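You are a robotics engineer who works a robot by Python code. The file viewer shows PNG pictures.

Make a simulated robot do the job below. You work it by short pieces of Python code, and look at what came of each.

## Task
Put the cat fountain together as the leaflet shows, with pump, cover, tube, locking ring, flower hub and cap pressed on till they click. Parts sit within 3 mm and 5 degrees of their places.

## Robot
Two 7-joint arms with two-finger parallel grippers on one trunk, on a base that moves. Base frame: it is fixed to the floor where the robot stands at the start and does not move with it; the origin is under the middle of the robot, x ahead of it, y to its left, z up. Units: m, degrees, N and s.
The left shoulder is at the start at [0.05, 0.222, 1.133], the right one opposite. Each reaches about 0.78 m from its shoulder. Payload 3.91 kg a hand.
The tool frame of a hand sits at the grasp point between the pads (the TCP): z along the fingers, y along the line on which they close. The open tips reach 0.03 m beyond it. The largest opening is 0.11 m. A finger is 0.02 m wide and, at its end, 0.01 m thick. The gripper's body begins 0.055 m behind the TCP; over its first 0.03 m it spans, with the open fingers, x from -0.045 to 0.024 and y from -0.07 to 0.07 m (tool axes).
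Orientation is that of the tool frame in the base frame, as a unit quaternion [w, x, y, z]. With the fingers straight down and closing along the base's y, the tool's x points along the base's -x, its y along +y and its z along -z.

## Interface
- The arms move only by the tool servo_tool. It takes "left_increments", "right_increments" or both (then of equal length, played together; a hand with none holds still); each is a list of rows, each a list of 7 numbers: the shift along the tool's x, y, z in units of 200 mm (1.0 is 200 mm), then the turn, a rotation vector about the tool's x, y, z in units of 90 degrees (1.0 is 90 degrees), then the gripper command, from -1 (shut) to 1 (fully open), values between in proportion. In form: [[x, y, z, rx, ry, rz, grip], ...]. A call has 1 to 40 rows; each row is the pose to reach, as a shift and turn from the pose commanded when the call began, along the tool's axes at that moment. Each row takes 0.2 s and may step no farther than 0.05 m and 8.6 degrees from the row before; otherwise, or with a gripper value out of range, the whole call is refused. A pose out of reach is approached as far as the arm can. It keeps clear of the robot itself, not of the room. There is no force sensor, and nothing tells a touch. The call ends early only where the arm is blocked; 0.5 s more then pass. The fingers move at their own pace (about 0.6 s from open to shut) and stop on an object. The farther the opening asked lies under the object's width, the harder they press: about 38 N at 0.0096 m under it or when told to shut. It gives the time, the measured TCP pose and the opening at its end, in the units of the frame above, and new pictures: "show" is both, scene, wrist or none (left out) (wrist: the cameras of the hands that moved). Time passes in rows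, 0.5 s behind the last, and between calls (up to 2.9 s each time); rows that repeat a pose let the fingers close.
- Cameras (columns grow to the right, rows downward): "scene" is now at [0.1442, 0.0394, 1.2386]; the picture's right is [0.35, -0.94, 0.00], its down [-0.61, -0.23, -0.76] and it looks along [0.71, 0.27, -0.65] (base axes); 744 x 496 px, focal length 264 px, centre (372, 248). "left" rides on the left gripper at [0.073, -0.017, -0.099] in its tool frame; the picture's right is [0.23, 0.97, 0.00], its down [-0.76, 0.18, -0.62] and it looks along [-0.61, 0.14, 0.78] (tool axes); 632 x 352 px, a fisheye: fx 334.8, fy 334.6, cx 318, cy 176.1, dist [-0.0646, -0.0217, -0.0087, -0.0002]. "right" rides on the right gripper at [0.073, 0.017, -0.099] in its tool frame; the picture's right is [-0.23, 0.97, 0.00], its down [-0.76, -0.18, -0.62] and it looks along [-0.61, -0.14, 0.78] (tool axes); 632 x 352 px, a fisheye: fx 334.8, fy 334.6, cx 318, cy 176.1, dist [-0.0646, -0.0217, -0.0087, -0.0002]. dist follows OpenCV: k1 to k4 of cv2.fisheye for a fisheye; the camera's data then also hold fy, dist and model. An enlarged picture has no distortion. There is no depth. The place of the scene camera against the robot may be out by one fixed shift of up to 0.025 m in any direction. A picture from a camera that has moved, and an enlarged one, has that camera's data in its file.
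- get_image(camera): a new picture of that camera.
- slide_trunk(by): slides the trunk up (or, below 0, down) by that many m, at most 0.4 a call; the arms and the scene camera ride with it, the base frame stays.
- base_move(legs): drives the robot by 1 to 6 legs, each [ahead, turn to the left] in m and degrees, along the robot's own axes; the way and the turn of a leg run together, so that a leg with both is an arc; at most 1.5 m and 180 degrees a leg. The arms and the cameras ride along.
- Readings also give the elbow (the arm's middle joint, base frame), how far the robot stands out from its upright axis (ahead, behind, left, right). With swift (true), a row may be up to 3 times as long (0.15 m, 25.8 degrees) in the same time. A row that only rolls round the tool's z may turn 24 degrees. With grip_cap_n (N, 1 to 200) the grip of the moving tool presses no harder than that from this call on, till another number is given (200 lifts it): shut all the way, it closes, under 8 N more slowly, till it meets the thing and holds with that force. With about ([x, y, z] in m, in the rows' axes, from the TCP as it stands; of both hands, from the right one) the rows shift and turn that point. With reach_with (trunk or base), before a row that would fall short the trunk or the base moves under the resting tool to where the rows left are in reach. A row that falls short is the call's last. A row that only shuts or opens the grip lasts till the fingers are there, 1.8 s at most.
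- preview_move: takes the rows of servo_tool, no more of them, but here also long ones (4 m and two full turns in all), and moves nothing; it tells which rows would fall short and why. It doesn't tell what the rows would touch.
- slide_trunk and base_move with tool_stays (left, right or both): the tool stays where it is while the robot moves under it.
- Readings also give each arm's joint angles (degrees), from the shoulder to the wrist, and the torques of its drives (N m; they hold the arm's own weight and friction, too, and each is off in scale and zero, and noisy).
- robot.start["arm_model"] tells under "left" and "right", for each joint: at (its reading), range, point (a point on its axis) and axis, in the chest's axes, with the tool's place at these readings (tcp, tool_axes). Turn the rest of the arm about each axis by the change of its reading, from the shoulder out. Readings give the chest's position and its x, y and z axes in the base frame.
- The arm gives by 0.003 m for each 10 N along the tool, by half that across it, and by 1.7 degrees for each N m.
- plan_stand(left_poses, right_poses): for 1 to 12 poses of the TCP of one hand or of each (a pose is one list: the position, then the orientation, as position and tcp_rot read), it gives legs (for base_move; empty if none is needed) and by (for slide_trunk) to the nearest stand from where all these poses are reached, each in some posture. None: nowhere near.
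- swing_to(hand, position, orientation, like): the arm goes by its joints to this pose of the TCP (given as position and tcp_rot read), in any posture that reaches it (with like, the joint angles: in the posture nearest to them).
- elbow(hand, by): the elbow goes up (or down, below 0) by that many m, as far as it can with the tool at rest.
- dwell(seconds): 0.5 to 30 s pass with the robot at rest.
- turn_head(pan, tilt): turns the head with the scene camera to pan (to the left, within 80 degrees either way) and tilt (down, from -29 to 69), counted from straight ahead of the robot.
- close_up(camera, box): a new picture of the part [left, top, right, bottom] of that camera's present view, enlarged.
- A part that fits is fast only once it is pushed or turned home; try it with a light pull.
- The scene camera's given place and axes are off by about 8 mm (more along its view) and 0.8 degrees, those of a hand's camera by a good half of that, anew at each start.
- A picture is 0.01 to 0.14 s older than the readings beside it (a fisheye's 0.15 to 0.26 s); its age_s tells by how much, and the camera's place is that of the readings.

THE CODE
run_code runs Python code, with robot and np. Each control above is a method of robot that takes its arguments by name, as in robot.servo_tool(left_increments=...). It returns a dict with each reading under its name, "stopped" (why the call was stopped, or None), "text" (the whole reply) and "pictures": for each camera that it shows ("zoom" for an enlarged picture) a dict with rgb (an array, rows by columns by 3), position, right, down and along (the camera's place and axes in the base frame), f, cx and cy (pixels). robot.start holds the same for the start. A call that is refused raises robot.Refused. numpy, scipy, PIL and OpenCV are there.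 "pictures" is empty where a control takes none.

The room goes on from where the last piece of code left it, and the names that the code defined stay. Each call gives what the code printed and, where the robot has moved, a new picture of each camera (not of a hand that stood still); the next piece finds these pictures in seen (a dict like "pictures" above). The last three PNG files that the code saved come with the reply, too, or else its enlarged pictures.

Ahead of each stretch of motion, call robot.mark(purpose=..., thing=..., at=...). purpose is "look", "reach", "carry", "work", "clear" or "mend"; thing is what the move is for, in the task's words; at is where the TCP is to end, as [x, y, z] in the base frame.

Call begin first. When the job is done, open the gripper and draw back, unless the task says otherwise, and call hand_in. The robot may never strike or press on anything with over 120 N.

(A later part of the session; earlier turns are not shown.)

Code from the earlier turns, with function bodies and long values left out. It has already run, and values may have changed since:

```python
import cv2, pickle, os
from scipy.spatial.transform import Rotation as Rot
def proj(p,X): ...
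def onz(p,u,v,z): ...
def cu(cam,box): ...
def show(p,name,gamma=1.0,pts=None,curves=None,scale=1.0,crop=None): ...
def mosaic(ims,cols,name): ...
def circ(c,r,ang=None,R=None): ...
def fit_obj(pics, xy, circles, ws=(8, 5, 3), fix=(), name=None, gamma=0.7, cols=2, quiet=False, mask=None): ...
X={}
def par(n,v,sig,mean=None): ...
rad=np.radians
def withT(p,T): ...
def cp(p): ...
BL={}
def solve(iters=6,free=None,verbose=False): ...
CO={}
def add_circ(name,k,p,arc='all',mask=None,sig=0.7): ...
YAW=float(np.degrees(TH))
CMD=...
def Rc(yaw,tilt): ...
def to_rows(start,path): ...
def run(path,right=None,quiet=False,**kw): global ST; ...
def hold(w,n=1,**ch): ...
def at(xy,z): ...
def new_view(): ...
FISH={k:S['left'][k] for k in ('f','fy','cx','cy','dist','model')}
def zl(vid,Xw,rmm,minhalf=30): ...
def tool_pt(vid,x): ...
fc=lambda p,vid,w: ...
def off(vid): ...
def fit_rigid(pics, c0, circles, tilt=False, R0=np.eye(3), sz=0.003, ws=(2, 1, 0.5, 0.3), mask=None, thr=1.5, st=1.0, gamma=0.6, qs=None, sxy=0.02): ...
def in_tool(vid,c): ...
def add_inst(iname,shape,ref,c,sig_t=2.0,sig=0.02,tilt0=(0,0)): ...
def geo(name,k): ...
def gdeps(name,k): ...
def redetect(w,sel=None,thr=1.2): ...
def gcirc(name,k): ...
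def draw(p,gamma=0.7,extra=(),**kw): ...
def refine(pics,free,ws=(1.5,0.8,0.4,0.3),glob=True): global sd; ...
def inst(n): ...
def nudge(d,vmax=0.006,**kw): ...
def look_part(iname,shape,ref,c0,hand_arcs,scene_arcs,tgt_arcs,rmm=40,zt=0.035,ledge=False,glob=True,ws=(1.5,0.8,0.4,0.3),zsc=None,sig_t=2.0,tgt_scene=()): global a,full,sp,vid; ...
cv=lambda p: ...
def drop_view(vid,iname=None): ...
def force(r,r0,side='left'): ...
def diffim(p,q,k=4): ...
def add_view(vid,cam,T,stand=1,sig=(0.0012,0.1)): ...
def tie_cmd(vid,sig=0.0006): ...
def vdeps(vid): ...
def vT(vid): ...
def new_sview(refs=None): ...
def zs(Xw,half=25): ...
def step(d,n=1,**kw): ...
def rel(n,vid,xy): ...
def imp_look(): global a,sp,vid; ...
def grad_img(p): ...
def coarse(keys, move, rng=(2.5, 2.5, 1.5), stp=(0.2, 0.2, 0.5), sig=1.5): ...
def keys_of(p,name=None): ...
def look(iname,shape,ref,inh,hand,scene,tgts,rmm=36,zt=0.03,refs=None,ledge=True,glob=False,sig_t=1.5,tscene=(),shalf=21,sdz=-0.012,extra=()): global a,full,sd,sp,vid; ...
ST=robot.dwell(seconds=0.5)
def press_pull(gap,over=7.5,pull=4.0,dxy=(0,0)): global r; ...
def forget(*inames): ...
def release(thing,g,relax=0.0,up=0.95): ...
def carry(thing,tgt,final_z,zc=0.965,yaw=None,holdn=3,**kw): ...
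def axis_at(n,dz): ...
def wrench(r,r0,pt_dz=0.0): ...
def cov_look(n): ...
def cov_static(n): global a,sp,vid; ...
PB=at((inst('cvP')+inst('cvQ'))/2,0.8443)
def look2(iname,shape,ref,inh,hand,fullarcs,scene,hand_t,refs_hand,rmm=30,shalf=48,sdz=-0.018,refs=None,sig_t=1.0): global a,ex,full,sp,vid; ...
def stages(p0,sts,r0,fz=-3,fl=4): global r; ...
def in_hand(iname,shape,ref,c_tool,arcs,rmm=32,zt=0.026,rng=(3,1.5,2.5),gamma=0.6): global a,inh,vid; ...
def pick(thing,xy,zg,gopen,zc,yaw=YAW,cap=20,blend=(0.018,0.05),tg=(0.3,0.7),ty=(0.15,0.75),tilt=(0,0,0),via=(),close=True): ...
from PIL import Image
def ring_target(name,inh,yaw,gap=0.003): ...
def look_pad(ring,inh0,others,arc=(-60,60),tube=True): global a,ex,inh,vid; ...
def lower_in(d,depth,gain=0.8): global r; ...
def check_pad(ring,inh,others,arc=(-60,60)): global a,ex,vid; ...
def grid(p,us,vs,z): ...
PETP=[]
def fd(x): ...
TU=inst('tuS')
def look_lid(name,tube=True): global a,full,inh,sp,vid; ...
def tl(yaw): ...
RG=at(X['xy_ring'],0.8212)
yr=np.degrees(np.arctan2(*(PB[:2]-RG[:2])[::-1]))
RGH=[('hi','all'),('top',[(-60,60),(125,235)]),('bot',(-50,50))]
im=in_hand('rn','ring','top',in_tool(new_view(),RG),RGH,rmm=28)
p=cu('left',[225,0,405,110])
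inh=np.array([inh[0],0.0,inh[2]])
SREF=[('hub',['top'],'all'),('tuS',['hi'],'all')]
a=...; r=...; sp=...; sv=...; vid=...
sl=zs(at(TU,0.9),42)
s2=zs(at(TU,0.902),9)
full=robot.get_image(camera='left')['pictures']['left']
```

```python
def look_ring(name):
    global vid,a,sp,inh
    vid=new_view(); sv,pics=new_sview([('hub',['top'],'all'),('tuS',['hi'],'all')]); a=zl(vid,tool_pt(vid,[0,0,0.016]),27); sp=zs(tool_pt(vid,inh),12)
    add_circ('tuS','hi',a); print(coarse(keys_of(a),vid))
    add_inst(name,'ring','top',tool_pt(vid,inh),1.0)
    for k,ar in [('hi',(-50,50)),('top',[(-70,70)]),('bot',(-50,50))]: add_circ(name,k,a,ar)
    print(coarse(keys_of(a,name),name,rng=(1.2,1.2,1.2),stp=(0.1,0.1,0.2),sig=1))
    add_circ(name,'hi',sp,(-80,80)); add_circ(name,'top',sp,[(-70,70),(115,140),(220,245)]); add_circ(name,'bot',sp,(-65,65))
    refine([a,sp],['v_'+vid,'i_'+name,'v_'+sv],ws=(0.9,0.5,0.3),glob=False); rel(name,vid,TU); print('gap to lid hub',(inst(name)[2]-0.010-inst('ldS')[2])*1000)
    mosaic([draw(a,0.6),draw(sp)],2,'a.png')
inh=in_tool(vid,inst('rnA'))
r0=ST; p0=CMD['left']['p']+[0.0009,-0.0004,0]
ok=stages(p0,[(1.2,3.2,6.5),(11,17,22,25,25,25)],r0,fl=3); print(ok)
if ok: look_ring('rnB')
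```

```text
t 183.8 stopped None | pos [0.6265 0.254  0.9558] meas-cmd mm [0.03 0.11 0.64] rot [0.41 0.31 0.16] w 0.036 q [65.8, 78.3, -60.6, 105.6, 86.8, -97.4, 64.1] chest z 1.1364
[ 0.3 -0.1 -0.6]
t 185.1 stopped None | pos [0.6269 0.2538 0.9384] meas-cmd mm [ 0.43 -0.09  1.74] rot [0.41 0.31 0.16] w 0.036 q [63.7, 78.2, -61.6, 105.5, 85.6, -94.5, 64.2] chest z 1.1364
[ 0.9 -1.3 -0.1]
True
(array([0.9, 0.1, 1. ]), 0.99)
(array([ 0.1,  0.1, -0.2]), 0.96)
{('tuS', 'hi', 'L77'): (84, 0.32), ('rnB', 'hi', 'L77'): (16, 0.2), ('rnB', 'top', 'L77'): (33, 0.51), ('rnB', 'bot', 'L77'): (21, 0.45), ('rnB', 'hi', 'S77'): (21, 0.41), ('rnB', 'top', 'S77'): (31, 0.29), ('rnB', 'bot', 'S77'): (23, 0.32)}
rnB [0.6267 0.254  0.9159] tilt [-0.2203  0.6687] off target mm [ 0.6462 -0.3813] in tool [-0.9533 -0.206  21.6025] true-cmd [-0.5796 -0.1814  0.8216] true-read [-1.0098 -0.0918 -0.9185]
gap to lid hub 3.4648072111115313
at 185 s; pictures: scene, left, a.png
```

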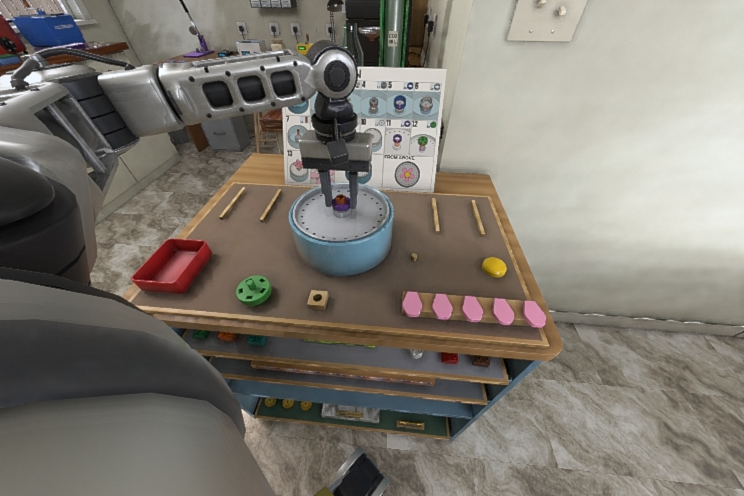

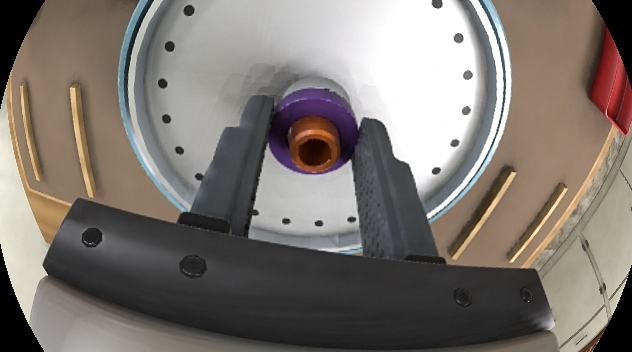

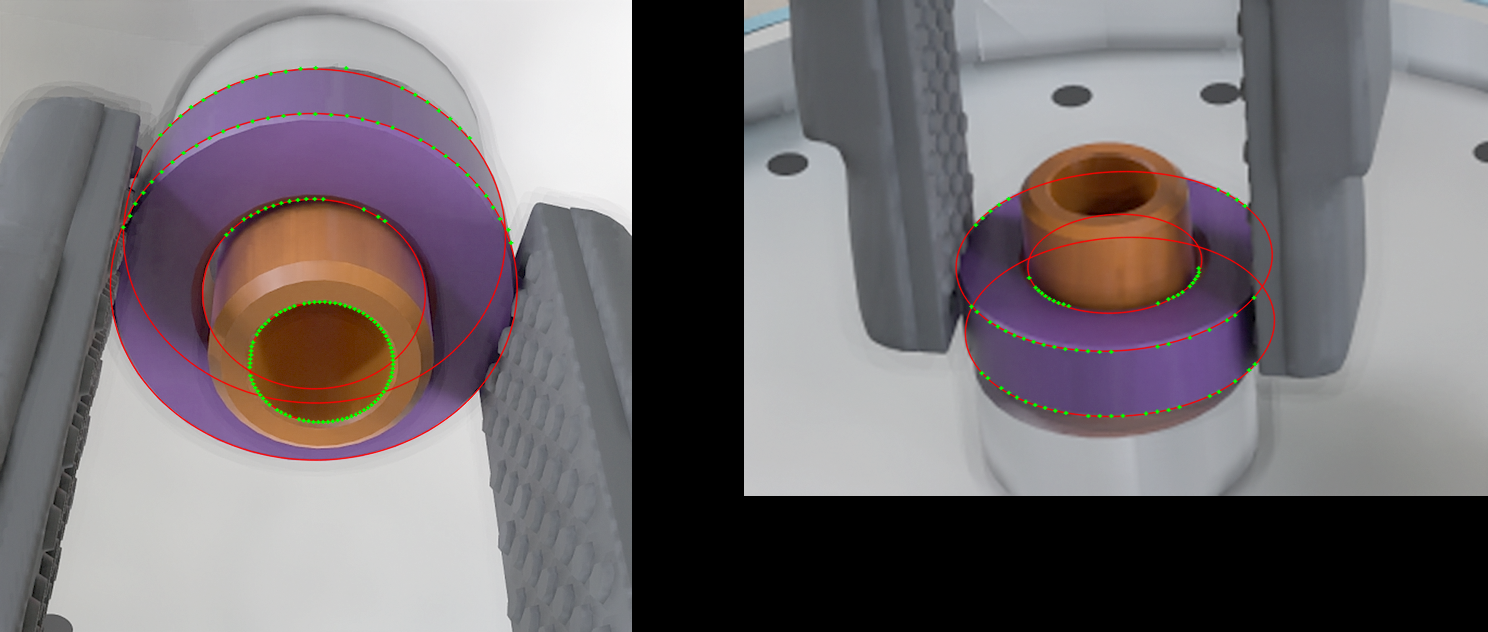

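```python
robot.mark(purpose='work',thing='locking ring',at=[float(CMD['left']['p'][0]),float(CMD['left']['p'][1]),float(CMD['left']['p'][2]-0.0035)])
RZ=ST
press_pull(3.5,over=8.0,pull=1.5,dxy=(-0.5,0.45))
look_ring('rnC')
```

```text
t 186.2 stopped None | pos [0.6262 0.2537 0.9329] meas-cmd mm [ 0.23 -0.64  7.74] rot [ 0.49 -0.14  0.05] w 0.0362 q [62.9, 78.5, -61.7, 105.8, 85.0, -93.2, 64.1] chest z 1.1363
press [  1.3  -0.2 -19.2]
t 187.3 stopped None | pos [0.6265 0.2536 0.933 ] meas-cmd mm [ 0.53 -0.74 -1.66] rot [0.54 0.22 0.05] w 0.0362 q [63.1, 78.4, -61.6, 105.8, 85.2, -93.9, 64.3] chest z 1.135
pull [ 0.6 -0.5  2.1] rose mm 0.10000000000010001
(array([ 0.5, -0.9,  0. ]), 0.99)
(array([ 0.2,  0.1, -0.4]), 0.97)
{('tuS', 'hi', 'L78'): (84, 0.27), ('rnC', 'hi', 'L78'): (24, 0.29), ('rnC', 'top', 'L78'): (31, 0.43), ('rnC', 'bot', 'L78'): (23, 0.23), ('rnC', 'hi', 'S78'): (19, 0.61), ('rnC', 'top', 'S78'): (23, 0.32), ('rnC', 'bot', 'S78'): (22, 0.33)}
rnC [0.6264 0.2545 0.9122] tilt [-0.1024  0.3689] off target mm [0.2537 0.097 ] in tool [-0.9541 -0.1933 21.5277] true-cmd [-0.5012 -0.2029 -0.9111] true-read [-1.0315  0.5367  0.7488]
gap to lid hub -0.19113119555258518
at 187 s; pictures: scene, left, a.png
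```

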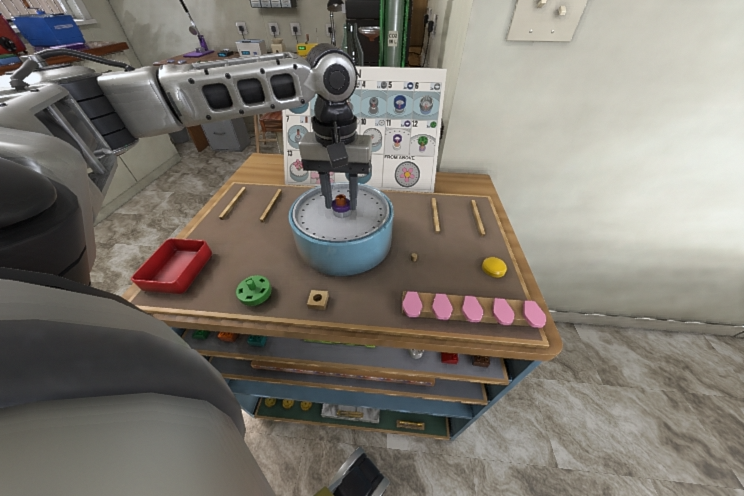

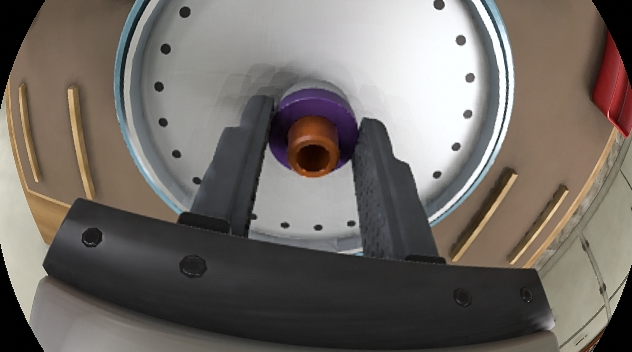

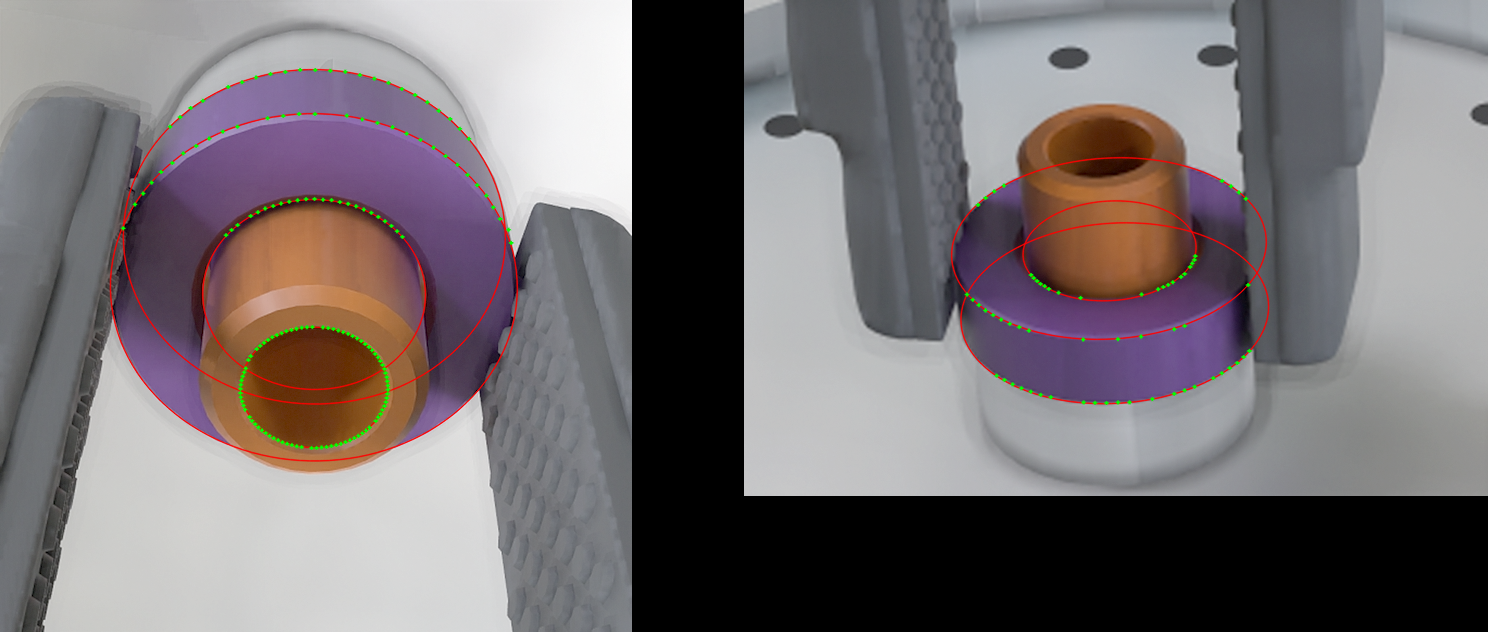

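```python
rb=ST
w=dict(CMD['left']); w['p']=w['p']+[0,0,0.0009]
r=run(hold(w,3)); print(force(r,RZ),(r['left_position'][2]-rb['left_position'][2])*1000)
look_ring('rnD')
```

```text
t 188.0 stopped None | pos [0.6265 0.2538 0.933 ] meas-cmd mm [ 0.53 -0.54 -2.56] rot [0.52 0.33 0.05] w 0.0362 q [63.0, 78.5, -61.6, 105.8, 85.3, -93.8, 64.2] chest z 1.1351
[-0.1  0.8  6. ] 0.0
(array([ 0.5, -0.7,  0. ]), 0.99)
(array([ 0.2,  0.1, -0.4]), 0.97)
{('tuS', 'hi', 'L79'): (86, 0.23), ('rnD', 'hi', 'L79'): (21, 0.41), ('rnD', 'top', 'L79'): (32, 0.43), ('rnD', 'bot', 'L79'): (25, 0.33), ('rnD', 'hi', 'S79'): (23, 0.45), ('rnD', 'top', 'S79'): (29, 0.48), ('rnD', 'bot', 'S79'): (20, 0.29)}
rnD [0.6262 0.2544 0.9124] tilt [-0.3038  0.3125] off target mm [0.1401 0.0506] in tool [-0.9085 -0.1972 21.4236] true-cmd [-0.5306 -0.2233 -1.7251] true-read [-1.0609  0.3163  0.8348]
gap to lid hub -0.002700367054297992
at 188 s; pictures: scene, a.png
```

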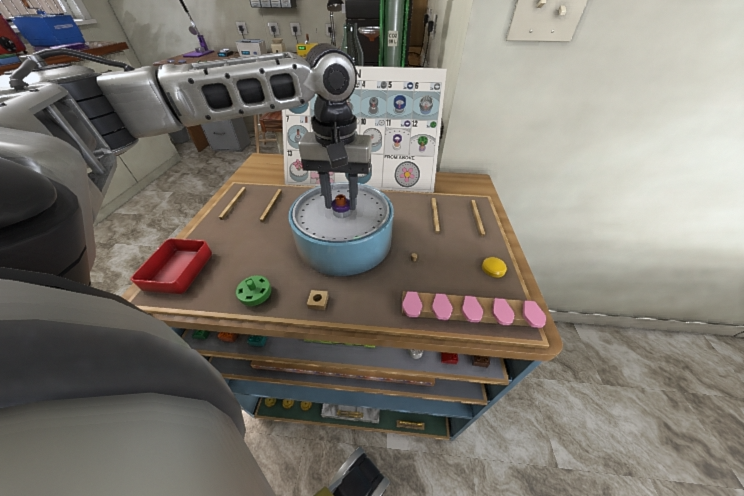

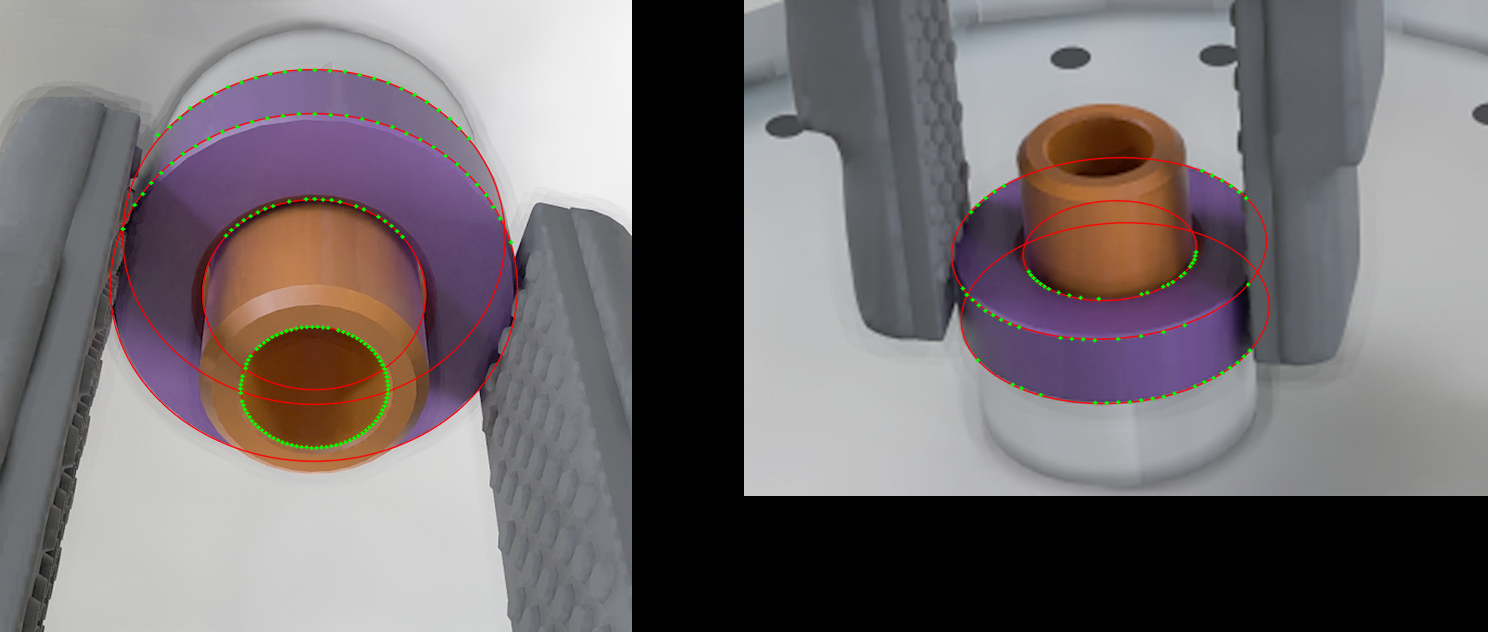

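```python
Hc=geo('hub','top')[0]
sh=zs(Hc-[0,0,0.002],16); HB=[sh]
print(Hc,[ (k[0],k[1],CO[k]['p']['vid']) for k in CO if k[0]=='hub'][:12])
big=cu('left',[440,0,632,192]); big['vid']=vid
mosaic([show(sh,None,0.7,scale=1.7),show(big,None,0.7)],2,'a.png')
```

```text
[0.4317 0.3239 0.8325] [('hub', 'top', 'sc0'), ('hub', 'top', 'L0'), ('hub', 'top', 'sc1'), ('hub', 'top', 'S10'), ('hub', 'top', 'S60'), ('hub', 'top', 'S65'), ('hub', 'top', 'S67'), ('hub', 'top', 'S68'), ('hub', 'top', 'S69'), ('hub', 'top', 'S70'), ('hub', 'top', 'S71'), ('hub', 'top', 'S73')]
at 188 s; pictures: none, as the robot has not moved
```

```python
im=show(sh,None,0.7,scale=1.7); print(im.shape); Image.fromarray(im).save('hub1.png')
Image.fromarray(show(big,None,0.7)).save('hub2.png')
```

```text
(843, 1265, 3)
at 188 s; pictures: hub1.png, hub2.png
```

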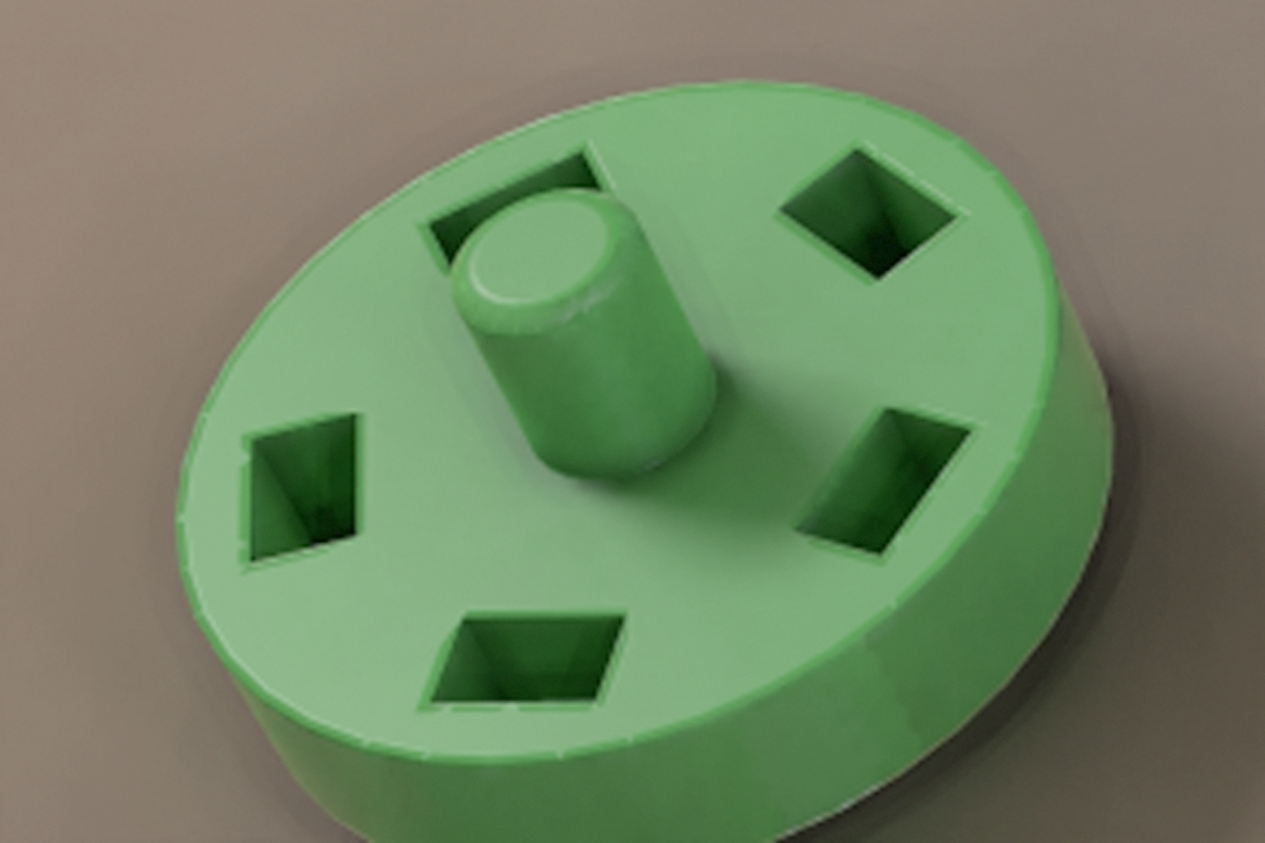

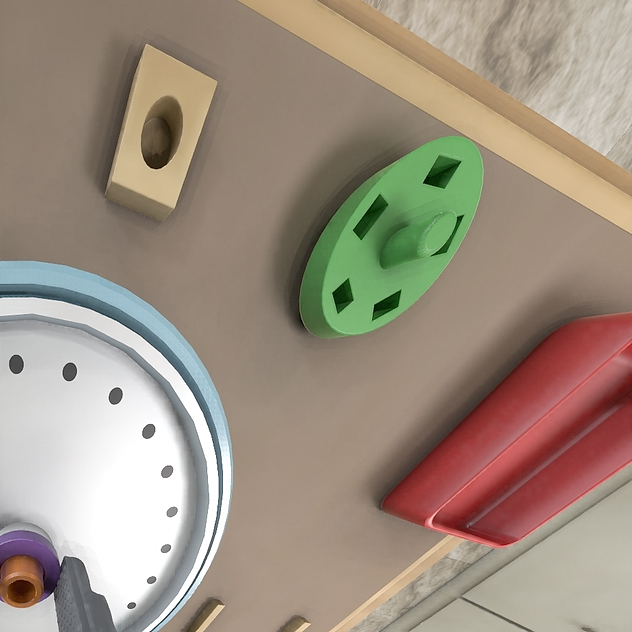

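```python
q=cp(sh)
sl_={'F':[(466,614),(625,615),(597,701),(430,701)],'L':[(251,438),(358,413),(355,533),(251,562)],'BR':[(858,149),(956,216),(877,279),(780,210)],'R':[(888,408),(970,431),(879,554),(797,528)]}
for k,cs_ in sl_.items():
    P=np.array([onz(q,(u+0.5)/1.7-0.5,(v+0.5)/1.7-0.5,0.8325) for u,v in cs_]); c=P.mean(0)-Hc
    print(k,'r %.2f ang %.2f'%(np.hypot(c[0],c[1])*1000,np.degrees(np.arctan2(c[1],c[0]))-YAW),np.round(np.linalg.norm(P-np.roll(P,1,0),axis=1)*1000,2))
sh2=zs(Hc-[0,0,0.004],20)
FH=fit_obj([sh2],Hc[:2],[[0.0279,0.8325,'all'],[0.028,0.818,(-60,60)],[0.006,0.8325,(-70,70)],[0.006,0.8465,(-80,80)],[0.0043,0.848,'all']],ws=(10,5,3,2),fix=('z0','r1','z2','r3'),name='hub')
Image.fromarray(FH['ims'][0]).resize((1488,992)).save('hub1.png')
```

```text
F r 20.13 ang -173.70 [ 6.7  10.31  6.63 10.69]
L r 20.09 ang 114.87 [10.53  6.69 10.16  6.41]
BR r 19.76 ang -30.05 [ 6.5  10.18  6.6  10.19]
R r 19.98 ang -102.29 [10.19  6.26 10.37  6.31]
hub xy [0.4317 0.3241] (r 27.68 z 832.5) (r 28.00 z 818.1) (r 6.15 z 832.5) (r 6.00 z 848.2) (r 4.68 z 849.3) med res 0.23
at 188 s; pictures: hub1.png
```

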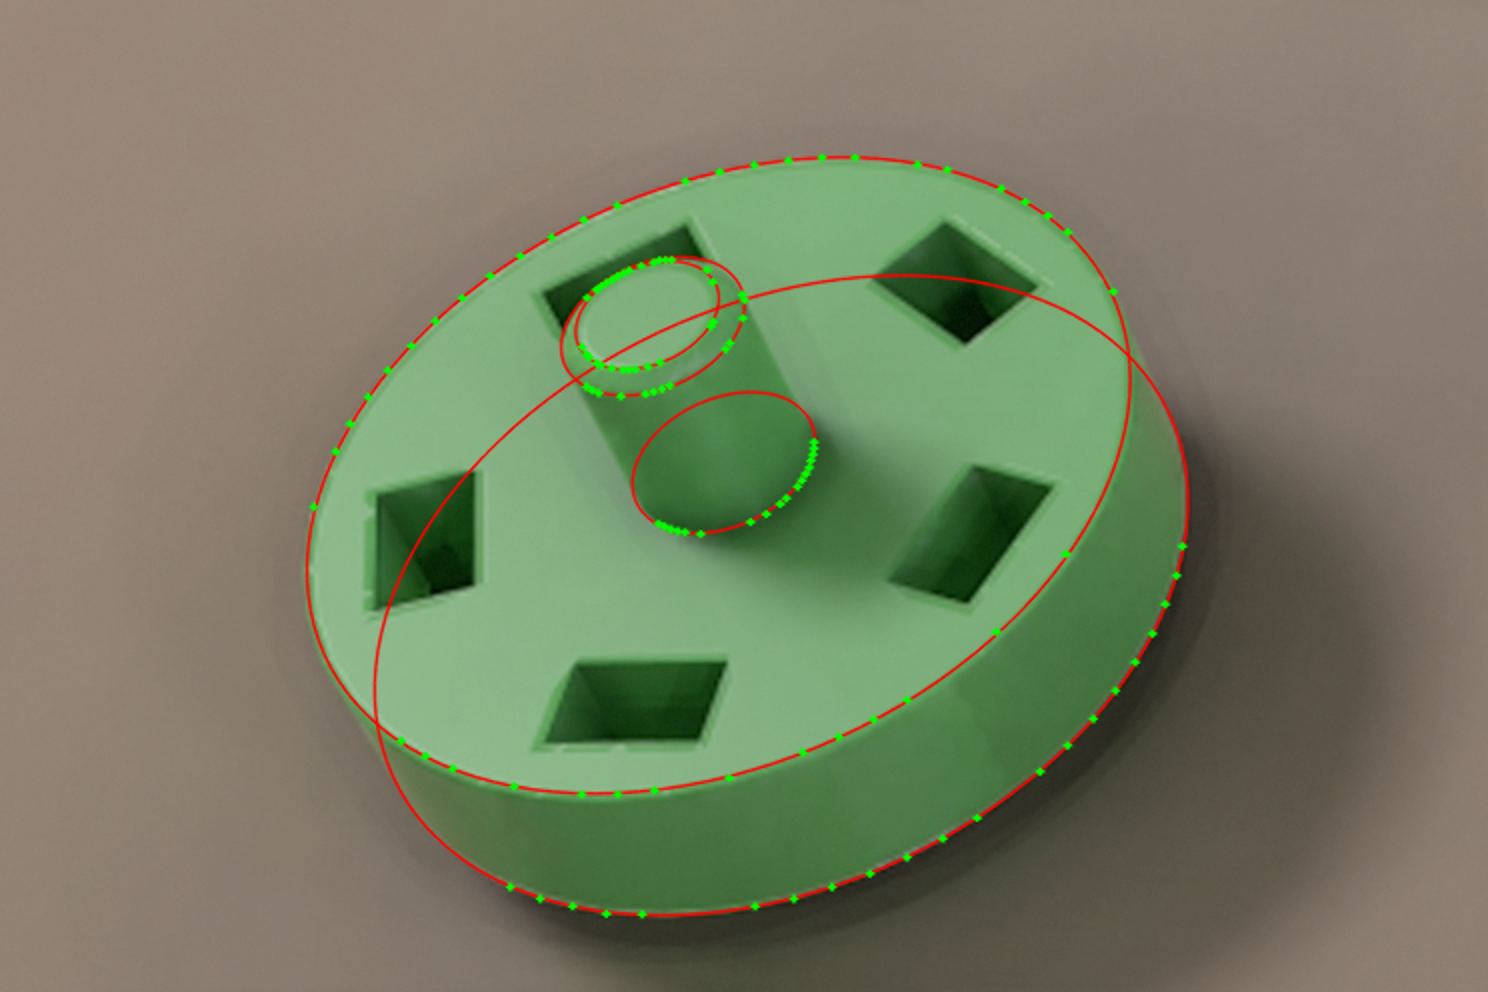

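```python
par('hub.bot',[0.028,0.8181],[0.0005,0.001]); par('hub.pin',[0.0047,0.8493],[0.0005,0.001]); par('hub.pinb',[0.006,0.8325],[0.0003,0.0005]); par('hub.pins',[0.006,0.8482],[0.0003,0.001])
yh=YAW+6.2
pv=robot.preview_move(left_increments=to_rows(CMD['left'],[dict(CMD['left'],p=at(CMD['left']['p'],0.962)),dict(CMD['left'],p=at(Hc,0.962),yaw=yh),dict(CMD['left'],p=at(Hc,0.847),yaw=yh)])); print(pv['text'][:400])
if 'short' not in pv['text'] or 'no row' in pv['text'].lower():
    release('locking ring',0.052,relax=2.0)
    r=pick('flower hub',Hc[:2],0.847,0.071,0.964,yaw=yh,blend=(0.014,0.06),tg=(0.2,0.7),tilt=tl(yh),close=False,cap=200)
    vid=new_view(); a=zl(vid,Hc,38); Image.fromarray(show(a,None,0.7)).save('a.png')
```

```text
every row is in reach
t 192.4 stopped None | pos [0.4312 0.3214 0.8481] meas-cmd mm [-0.55 -2.46  1.1 ] rot [ 0.17  0.28 -0.17] w 0.0709 q [59.9, 115.7, -94.1, 137.1, 74.7, -59.6, 69.4] chest z 1.1347
at 192 s; pictures: scene, left, a.png
```

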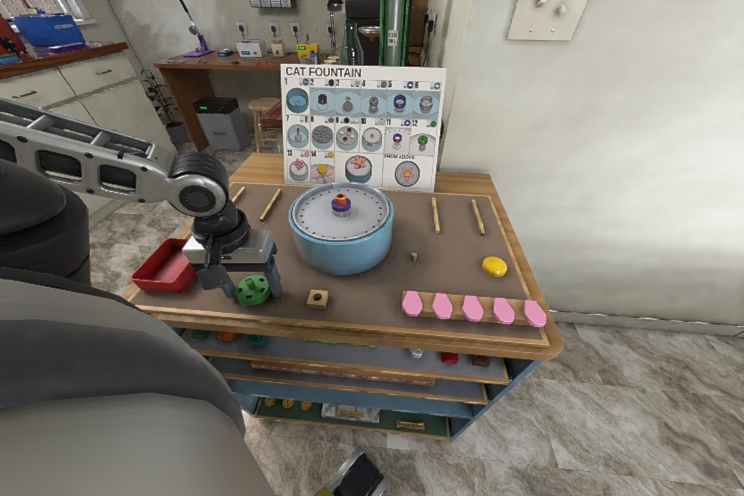

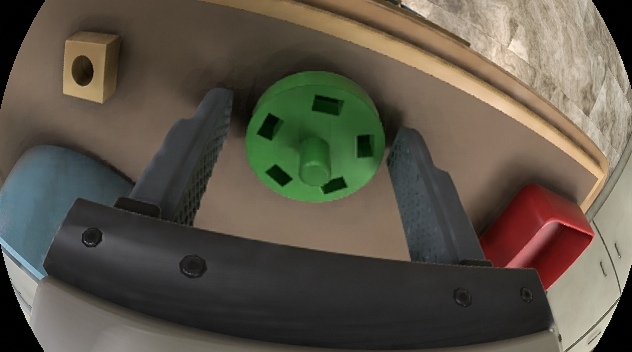

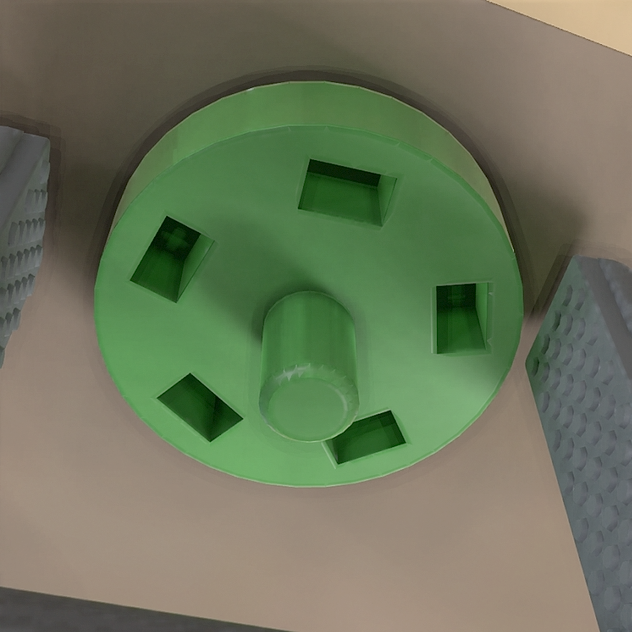

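```python
VH=vid; aH=a
HBH=[('top',[(-70,70),(95,265)]),('bot',(-50,50))]
for k,ar in HBH: add_circ('hub',k,a,ar)
print(coarse(keys_of(a),vid,rng=(3,3,2))); refine([a],['v_'+vid,'hub.bot'],ws=(0.6,0.4,0.3),glob=False)
add_circ('hub','pinb',a,(-70,70)); add_circ('hub','pin',a,(100,260))
refine([a],['v_'+vid,'hub.bot','hub.pin','hub.pinb'],ws=(0.6,0.4,0.3),glob=False)
print(off(vid)*1000,in_tool(vid,Hc)*1000,X['hub.bot'],X['hub.pin'],X['hub.pinb'])
def slot_c(c,yaw,k): an=rad(yaw+180+72*k); return c+0.020*np.array([np.cos(an),np.sin(an),0]),an
def slot_poly(c,yaw,k,wr=6.8,wt=10.8,dz=0):
    s,an=slot_c(c,yaw,k); er=np.array([np.cos(an),np.sin(an),0]); et=np.array([-np.sin(an),np.cos(an),0])
    return np.array([s+er*i*wr/2000+et*j*wt/2000+[0,0,dz] for i,j in ((1,1),(1,-1),(-1,-1),(-1,1),(1,1))])
zz=[zl(vid,slot_c(Hc,yh,k)[0],9,minhalf=22) for k in (0,1,4)]
mosaic([draw(a,0.6,extra=[slot_poly(Hc,yh,k) for k in range(5)])]+[show(p,None,0.5) for p in zz],2,'a.png')
```

```text
(array([ 0.4, -1. ,  1. ]), 0.94)
{('hub', 'top', 'L80'): (61, 0.26), ('hub', 'bot', 'L80'): (24, 0.14)}
{('hub', 'top', 'L80'): (62, 0.29), ('hub', 'bot', 'L80'): (25, 0.17), ('hub', 'pinb', 'L80'): (30, 0.15), ('hub', 'pin', 'L80'): (28, 0.18)}
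[-1.0358 -1.5675  0.4587] [-1.6815  0.8514 14.9262] [0.0279 0.8185] [0.005  0.8492] [0.0059 0.8325]
at 192 s; pictures: a.png
```

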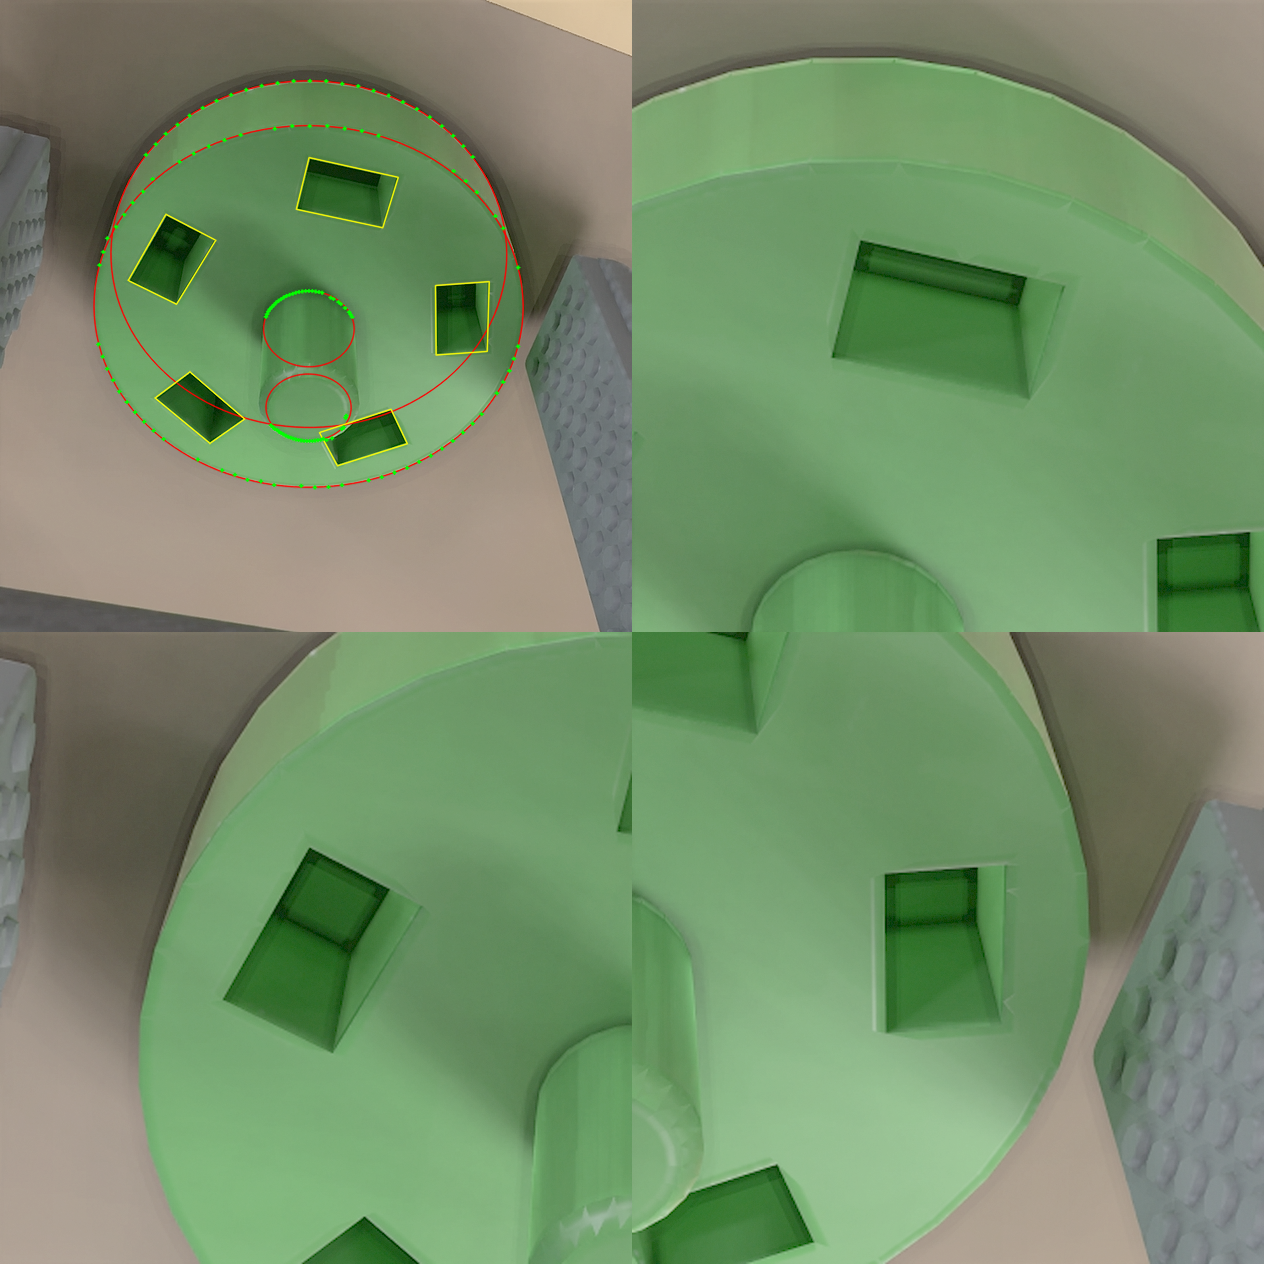

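```python
inh=in_tool(vid,Hc); inh[1]=0
r=run(hold(CMD['left'],1,g=0.0),grip_cap_n=200)
SREF=[('ldS',['ho'],(-80,80)),('rnD',['top'],(-80,80))]
if 0.052<r['left_width']<0.057:
    R=Rc(YAW,tl(YAW)); tgt=at(TU,TU[2]+0.003+0.0215)-R@inh+[0.0003,0.0003,0]; print(tgt)
    r=carry('flower hub',tgt,0.95,zc=0.98,yaw=YAW,tilt=tl(YAW),blend=[0.07,0.013],ty=(0.3,0.85))
    vid=new_view(); a=zl(vid,tool_pt(vid,[0,0,0.022]),42); sv,pics=new_sview(SREF); sp=zs(TU+[0,0,0.008],16)
    mosaic([show(a,None,0.6),show(sp,None,0.7)]+[draw(p) for p in pics],2,'a.png')
```

```text
t 193.4 stopped None | pos [0.4312 0.3215 0.8479] meas-cmd mm [-0.55 -2.36  0.9 ] rot [ 0.17  0.28 -0.17] w 0.0546 q [59.9, 115.7, -94.2, 137.1, 74.7, -59.6, 69.4] chest z 1.1347
[0.6249 0.254  0.966 ]
t 196.5 stopped None | pos [0.6243 0.2531 0.9672] meas-cmd mm [-0.57 -0.88  1.19] rot [0.23 0.04 0.05] w 0.0546 q [65.6, 78.5, -58.5, 106.1, 87.3, -98.8, 64.5] chest z 1.137
at 197 s; pictures: scene, left, a.png
```

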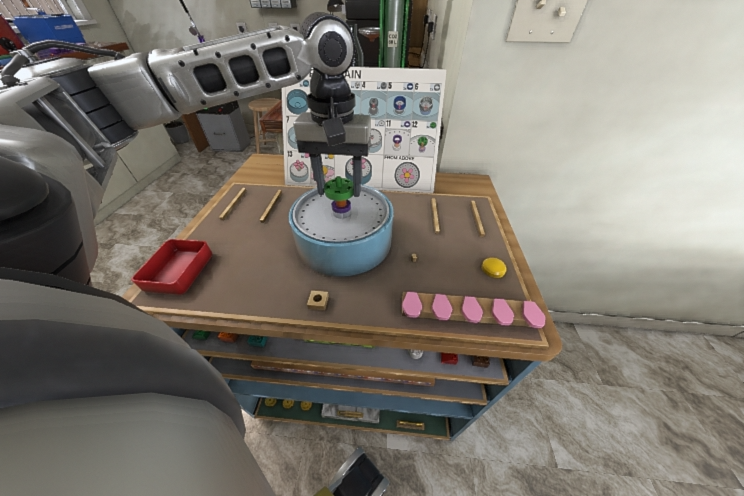

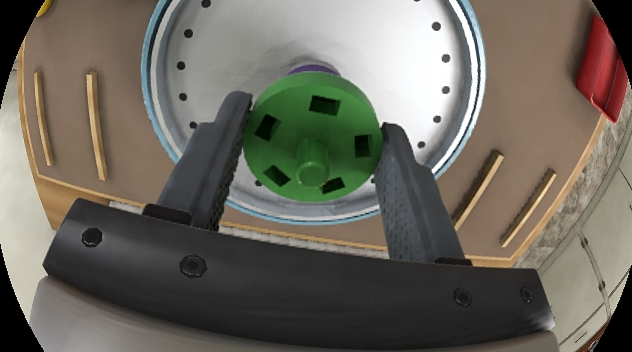

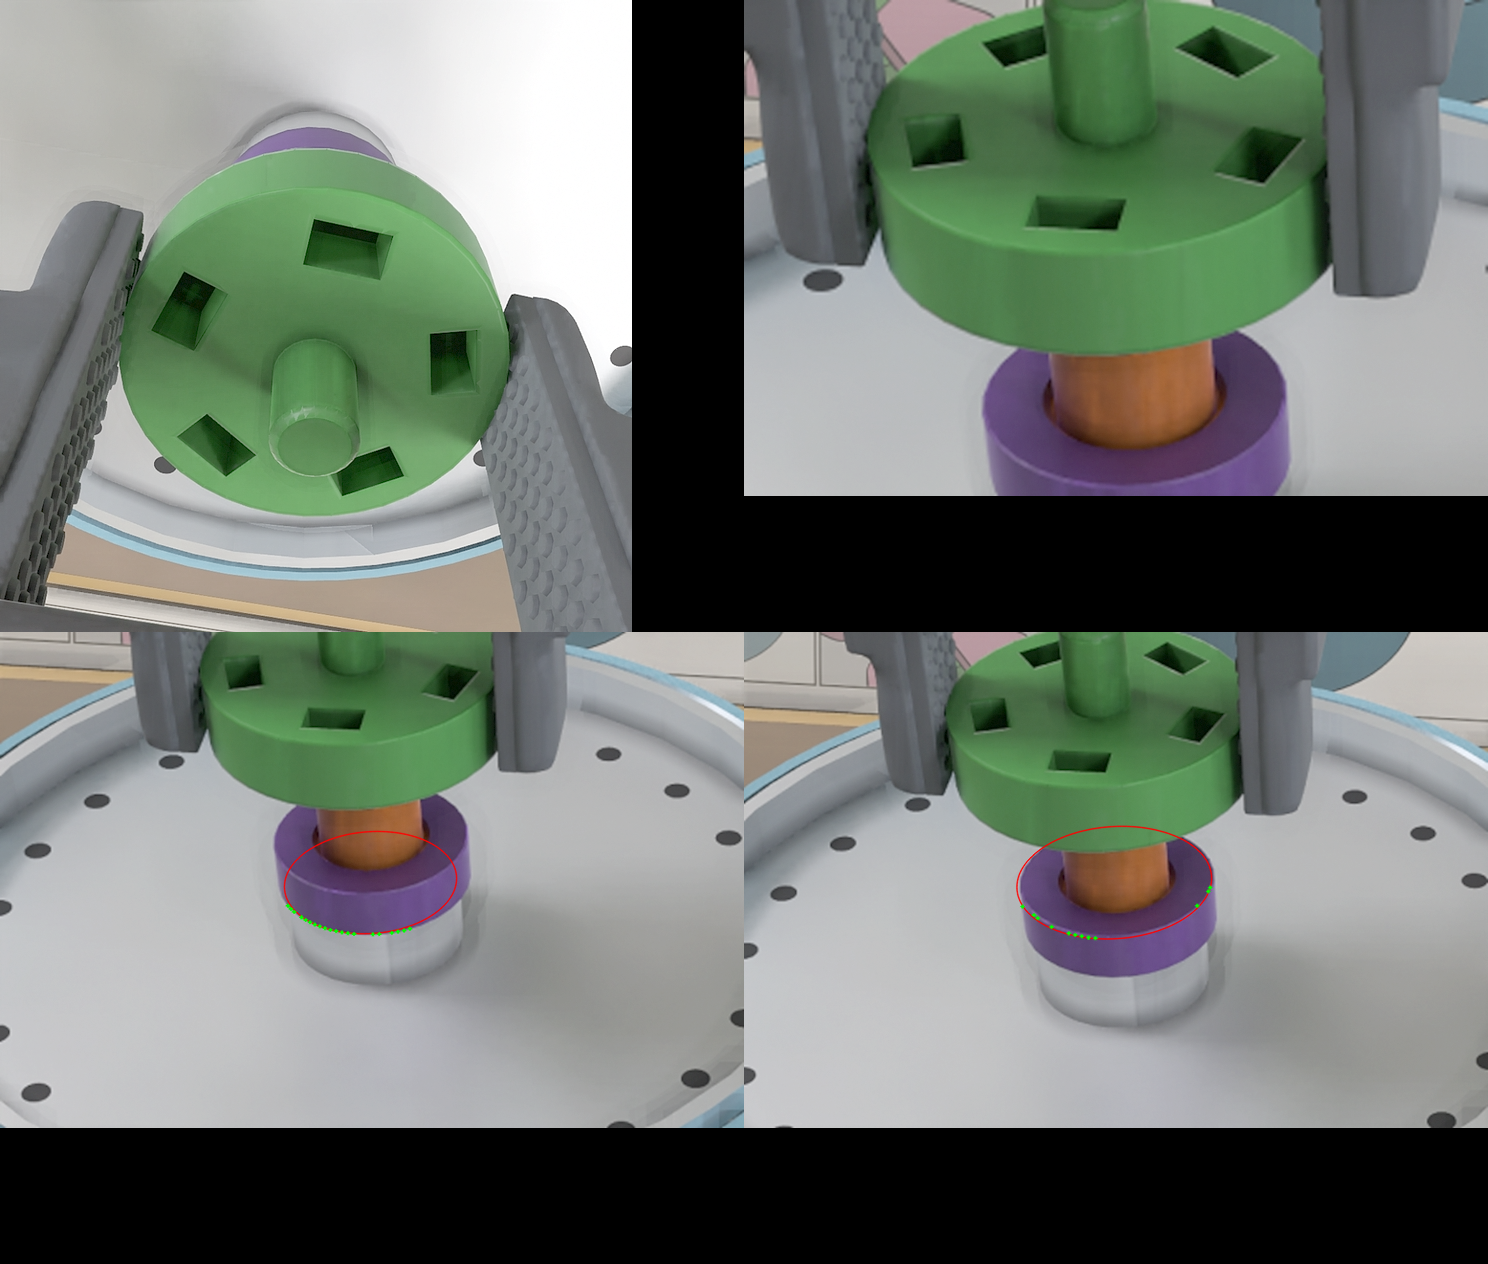

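```python
for k in [k for k in CO if CO[k]['p']['vid']==sv]: CO.pop(k); BL.pop(k,None)
par('dots',[0.0778,-0.0126,rad(YAW+0.1)],[0.0005,0.0005,rad(1)])
def dot_pts(idx=np.arange(24)):
    x=X['i_ldS']; R=Rot.from_rotvec([x[3],x[4],0]).as_matrix(); r_,dz,ph=X['dots']; an=ph+rad(15)*np.asarray(idx)
    return x[:3]+np.stack([r_*np.cos(an),r_*np.sin(an),dz+0*an],1)@R.T
DOTS={}
def add_dots(p,tol=3.0,sig=0.35):
    q=cp(p); P=dot_pts(); uv=proj(q,P); g=p['rgb'].astype(float).mean(2); H,W=g.shape; idx=[];obs=[]
    for i in range(24):
        ring_=proj(q,circ(P[i],0.0028,np.linspace(0,2*np.pi,24))); ar=cv2.contourArea(ring_.astype(np.float32)); s=np.abs(ring_-uv[i]).max()
        m=int(s*(1+tol/2.8)+3); u,v=np.round(uv[i]).astype(int)
        if u-s<1 or v-s<1 or u+s>W-2 or v+s>H-2: continue
        u0,v0=max(u-m,0),max(v-m,0); G=g[v0:v+m+1,u0:u+m+1]
        bg=np.percentile(G,70); lo=np.percentile(G,1.5)
        if bg-lo<45: continue
        n,lab,st,ce=cv2.connectedComponentsWithStats((G<(bg+lo)/2).astype(np.uint8))
        for j in range(1,n):
            x,y,w,h,A=st[j]
            if x==0 or y==0 or x+w==G.shape[1] or y+h==G.shape[0]: continue
            if not 0.8<A/ar<1.45: continue
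            M=cv2.dilate((lab==j).astype(np.uint8),np.ones((3,3),np.uint8))>0; ringm=(cv2.dilate(M.astype(np.uint8),np.ones((5,5),np.uint8))>0)&~M
            if np.percentile(G[ringm],5)<lo+0.6*(bg-lo): continue
            b=np.median(G[ringm]); wt=np.clip((b-G)/(b-lo)*1.6-0.3,0,1)*M; yy,xx=np.mgrid[:G.shape[0],:G.shape[1]]
            idx.append(i); obs.append([u0+(wt*xx).sum()/wt.sum(),v0+(wt*yy).sum()/wt.sum()]); break
    obs=np.array(obs).reshape(-1,2); DOTS[id(p)]=(p,idx,obs)
    if idx: BL[('dots',p['vid'],id(p))]=(vdeps(p['vid'])+['i_ldS','dots'],lambda p=p,idx=idx,obs=obs:((proj(cp(p),dot_pts(idx))-obs)/sig).ravel(),min(1,8/len(idx)))
    return len(idx)
def dres(p):
    _,idx,obs=DOTS[id(p)]
    return (len(idx),np.round(np.sqrt(((proj(cp(p),dot_pts(idx))-obs)**2).mean()),2)) if idx else (0,None)
def hand_dots(vid):
    q=withT(FISH,vT(vid)); uv=proj(q,dot_pts()); ps=[]
    ok=(uv[:,0]>5)&(uv[:,0]<627)&(uv[:,1]>3)&(uv[:,1]<260)
    for side in (uv[:,0]<uv[ok,0].mean(),uv[:,0]>=uv[ok,0].mean()):
        w=uv[ok&side]
        if len(w)==0: continue
        c=(w.min(0)+w.max(0))/2; half=min(max((w.max(0)-w.min(0)).max()/2+10,45),125); c=np.clip(c,[half,half],[632-half,352-half])
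        p=cu('left',[c[0]-half,c[1]-half,c[0]+half,c[1]+half]); p['vid']=vid; ps.append(p); add_dots(p,sig=0.5)
    return ps
def scene_dots(sv):
    p=zs(at(TU,0.89),38); add_dots(p,sig=0.3); return p
# tie the dots to the lid from the earlier scene picture (ring still in the hand)
print(add_dots(sl,sig=0.3)); solve(4,free=['dots']); print(X['dots'][:2],np.degrees(X['dots'][2])-YAW,dres(sl))
sd_=scene_dots(sv); add_circ('ldS','out',sd_,[(-150,150)]); redetect(0.8,lambda k,o:o['p'] is sd_); solve(4,free=['v_'+sv]); print(X['v_'+sv][:3]*1000,dres(sd_))
hd=hand_dots(vid); solve(4,free=['v_'+vid]); print([dres(p) for p in hd],off(vid)*1000)
mosaic([show(p,None,0.8,pts=DOTS[id(p)][2]) for p in hd+[sd_]],2,'a.png')
```

```text
15
[ 0.0779 -0.0126] -0.19495478111367603 (15, np.float64(0.5))
[0.0613 0.1265 4.0164] (16, np.float64(0.45))
[(3, np.float64(0.08)), (4, np.float64(0.11))] [-1.0234  0.0625  1.0993]
at 197 s; pictures: a.png
```

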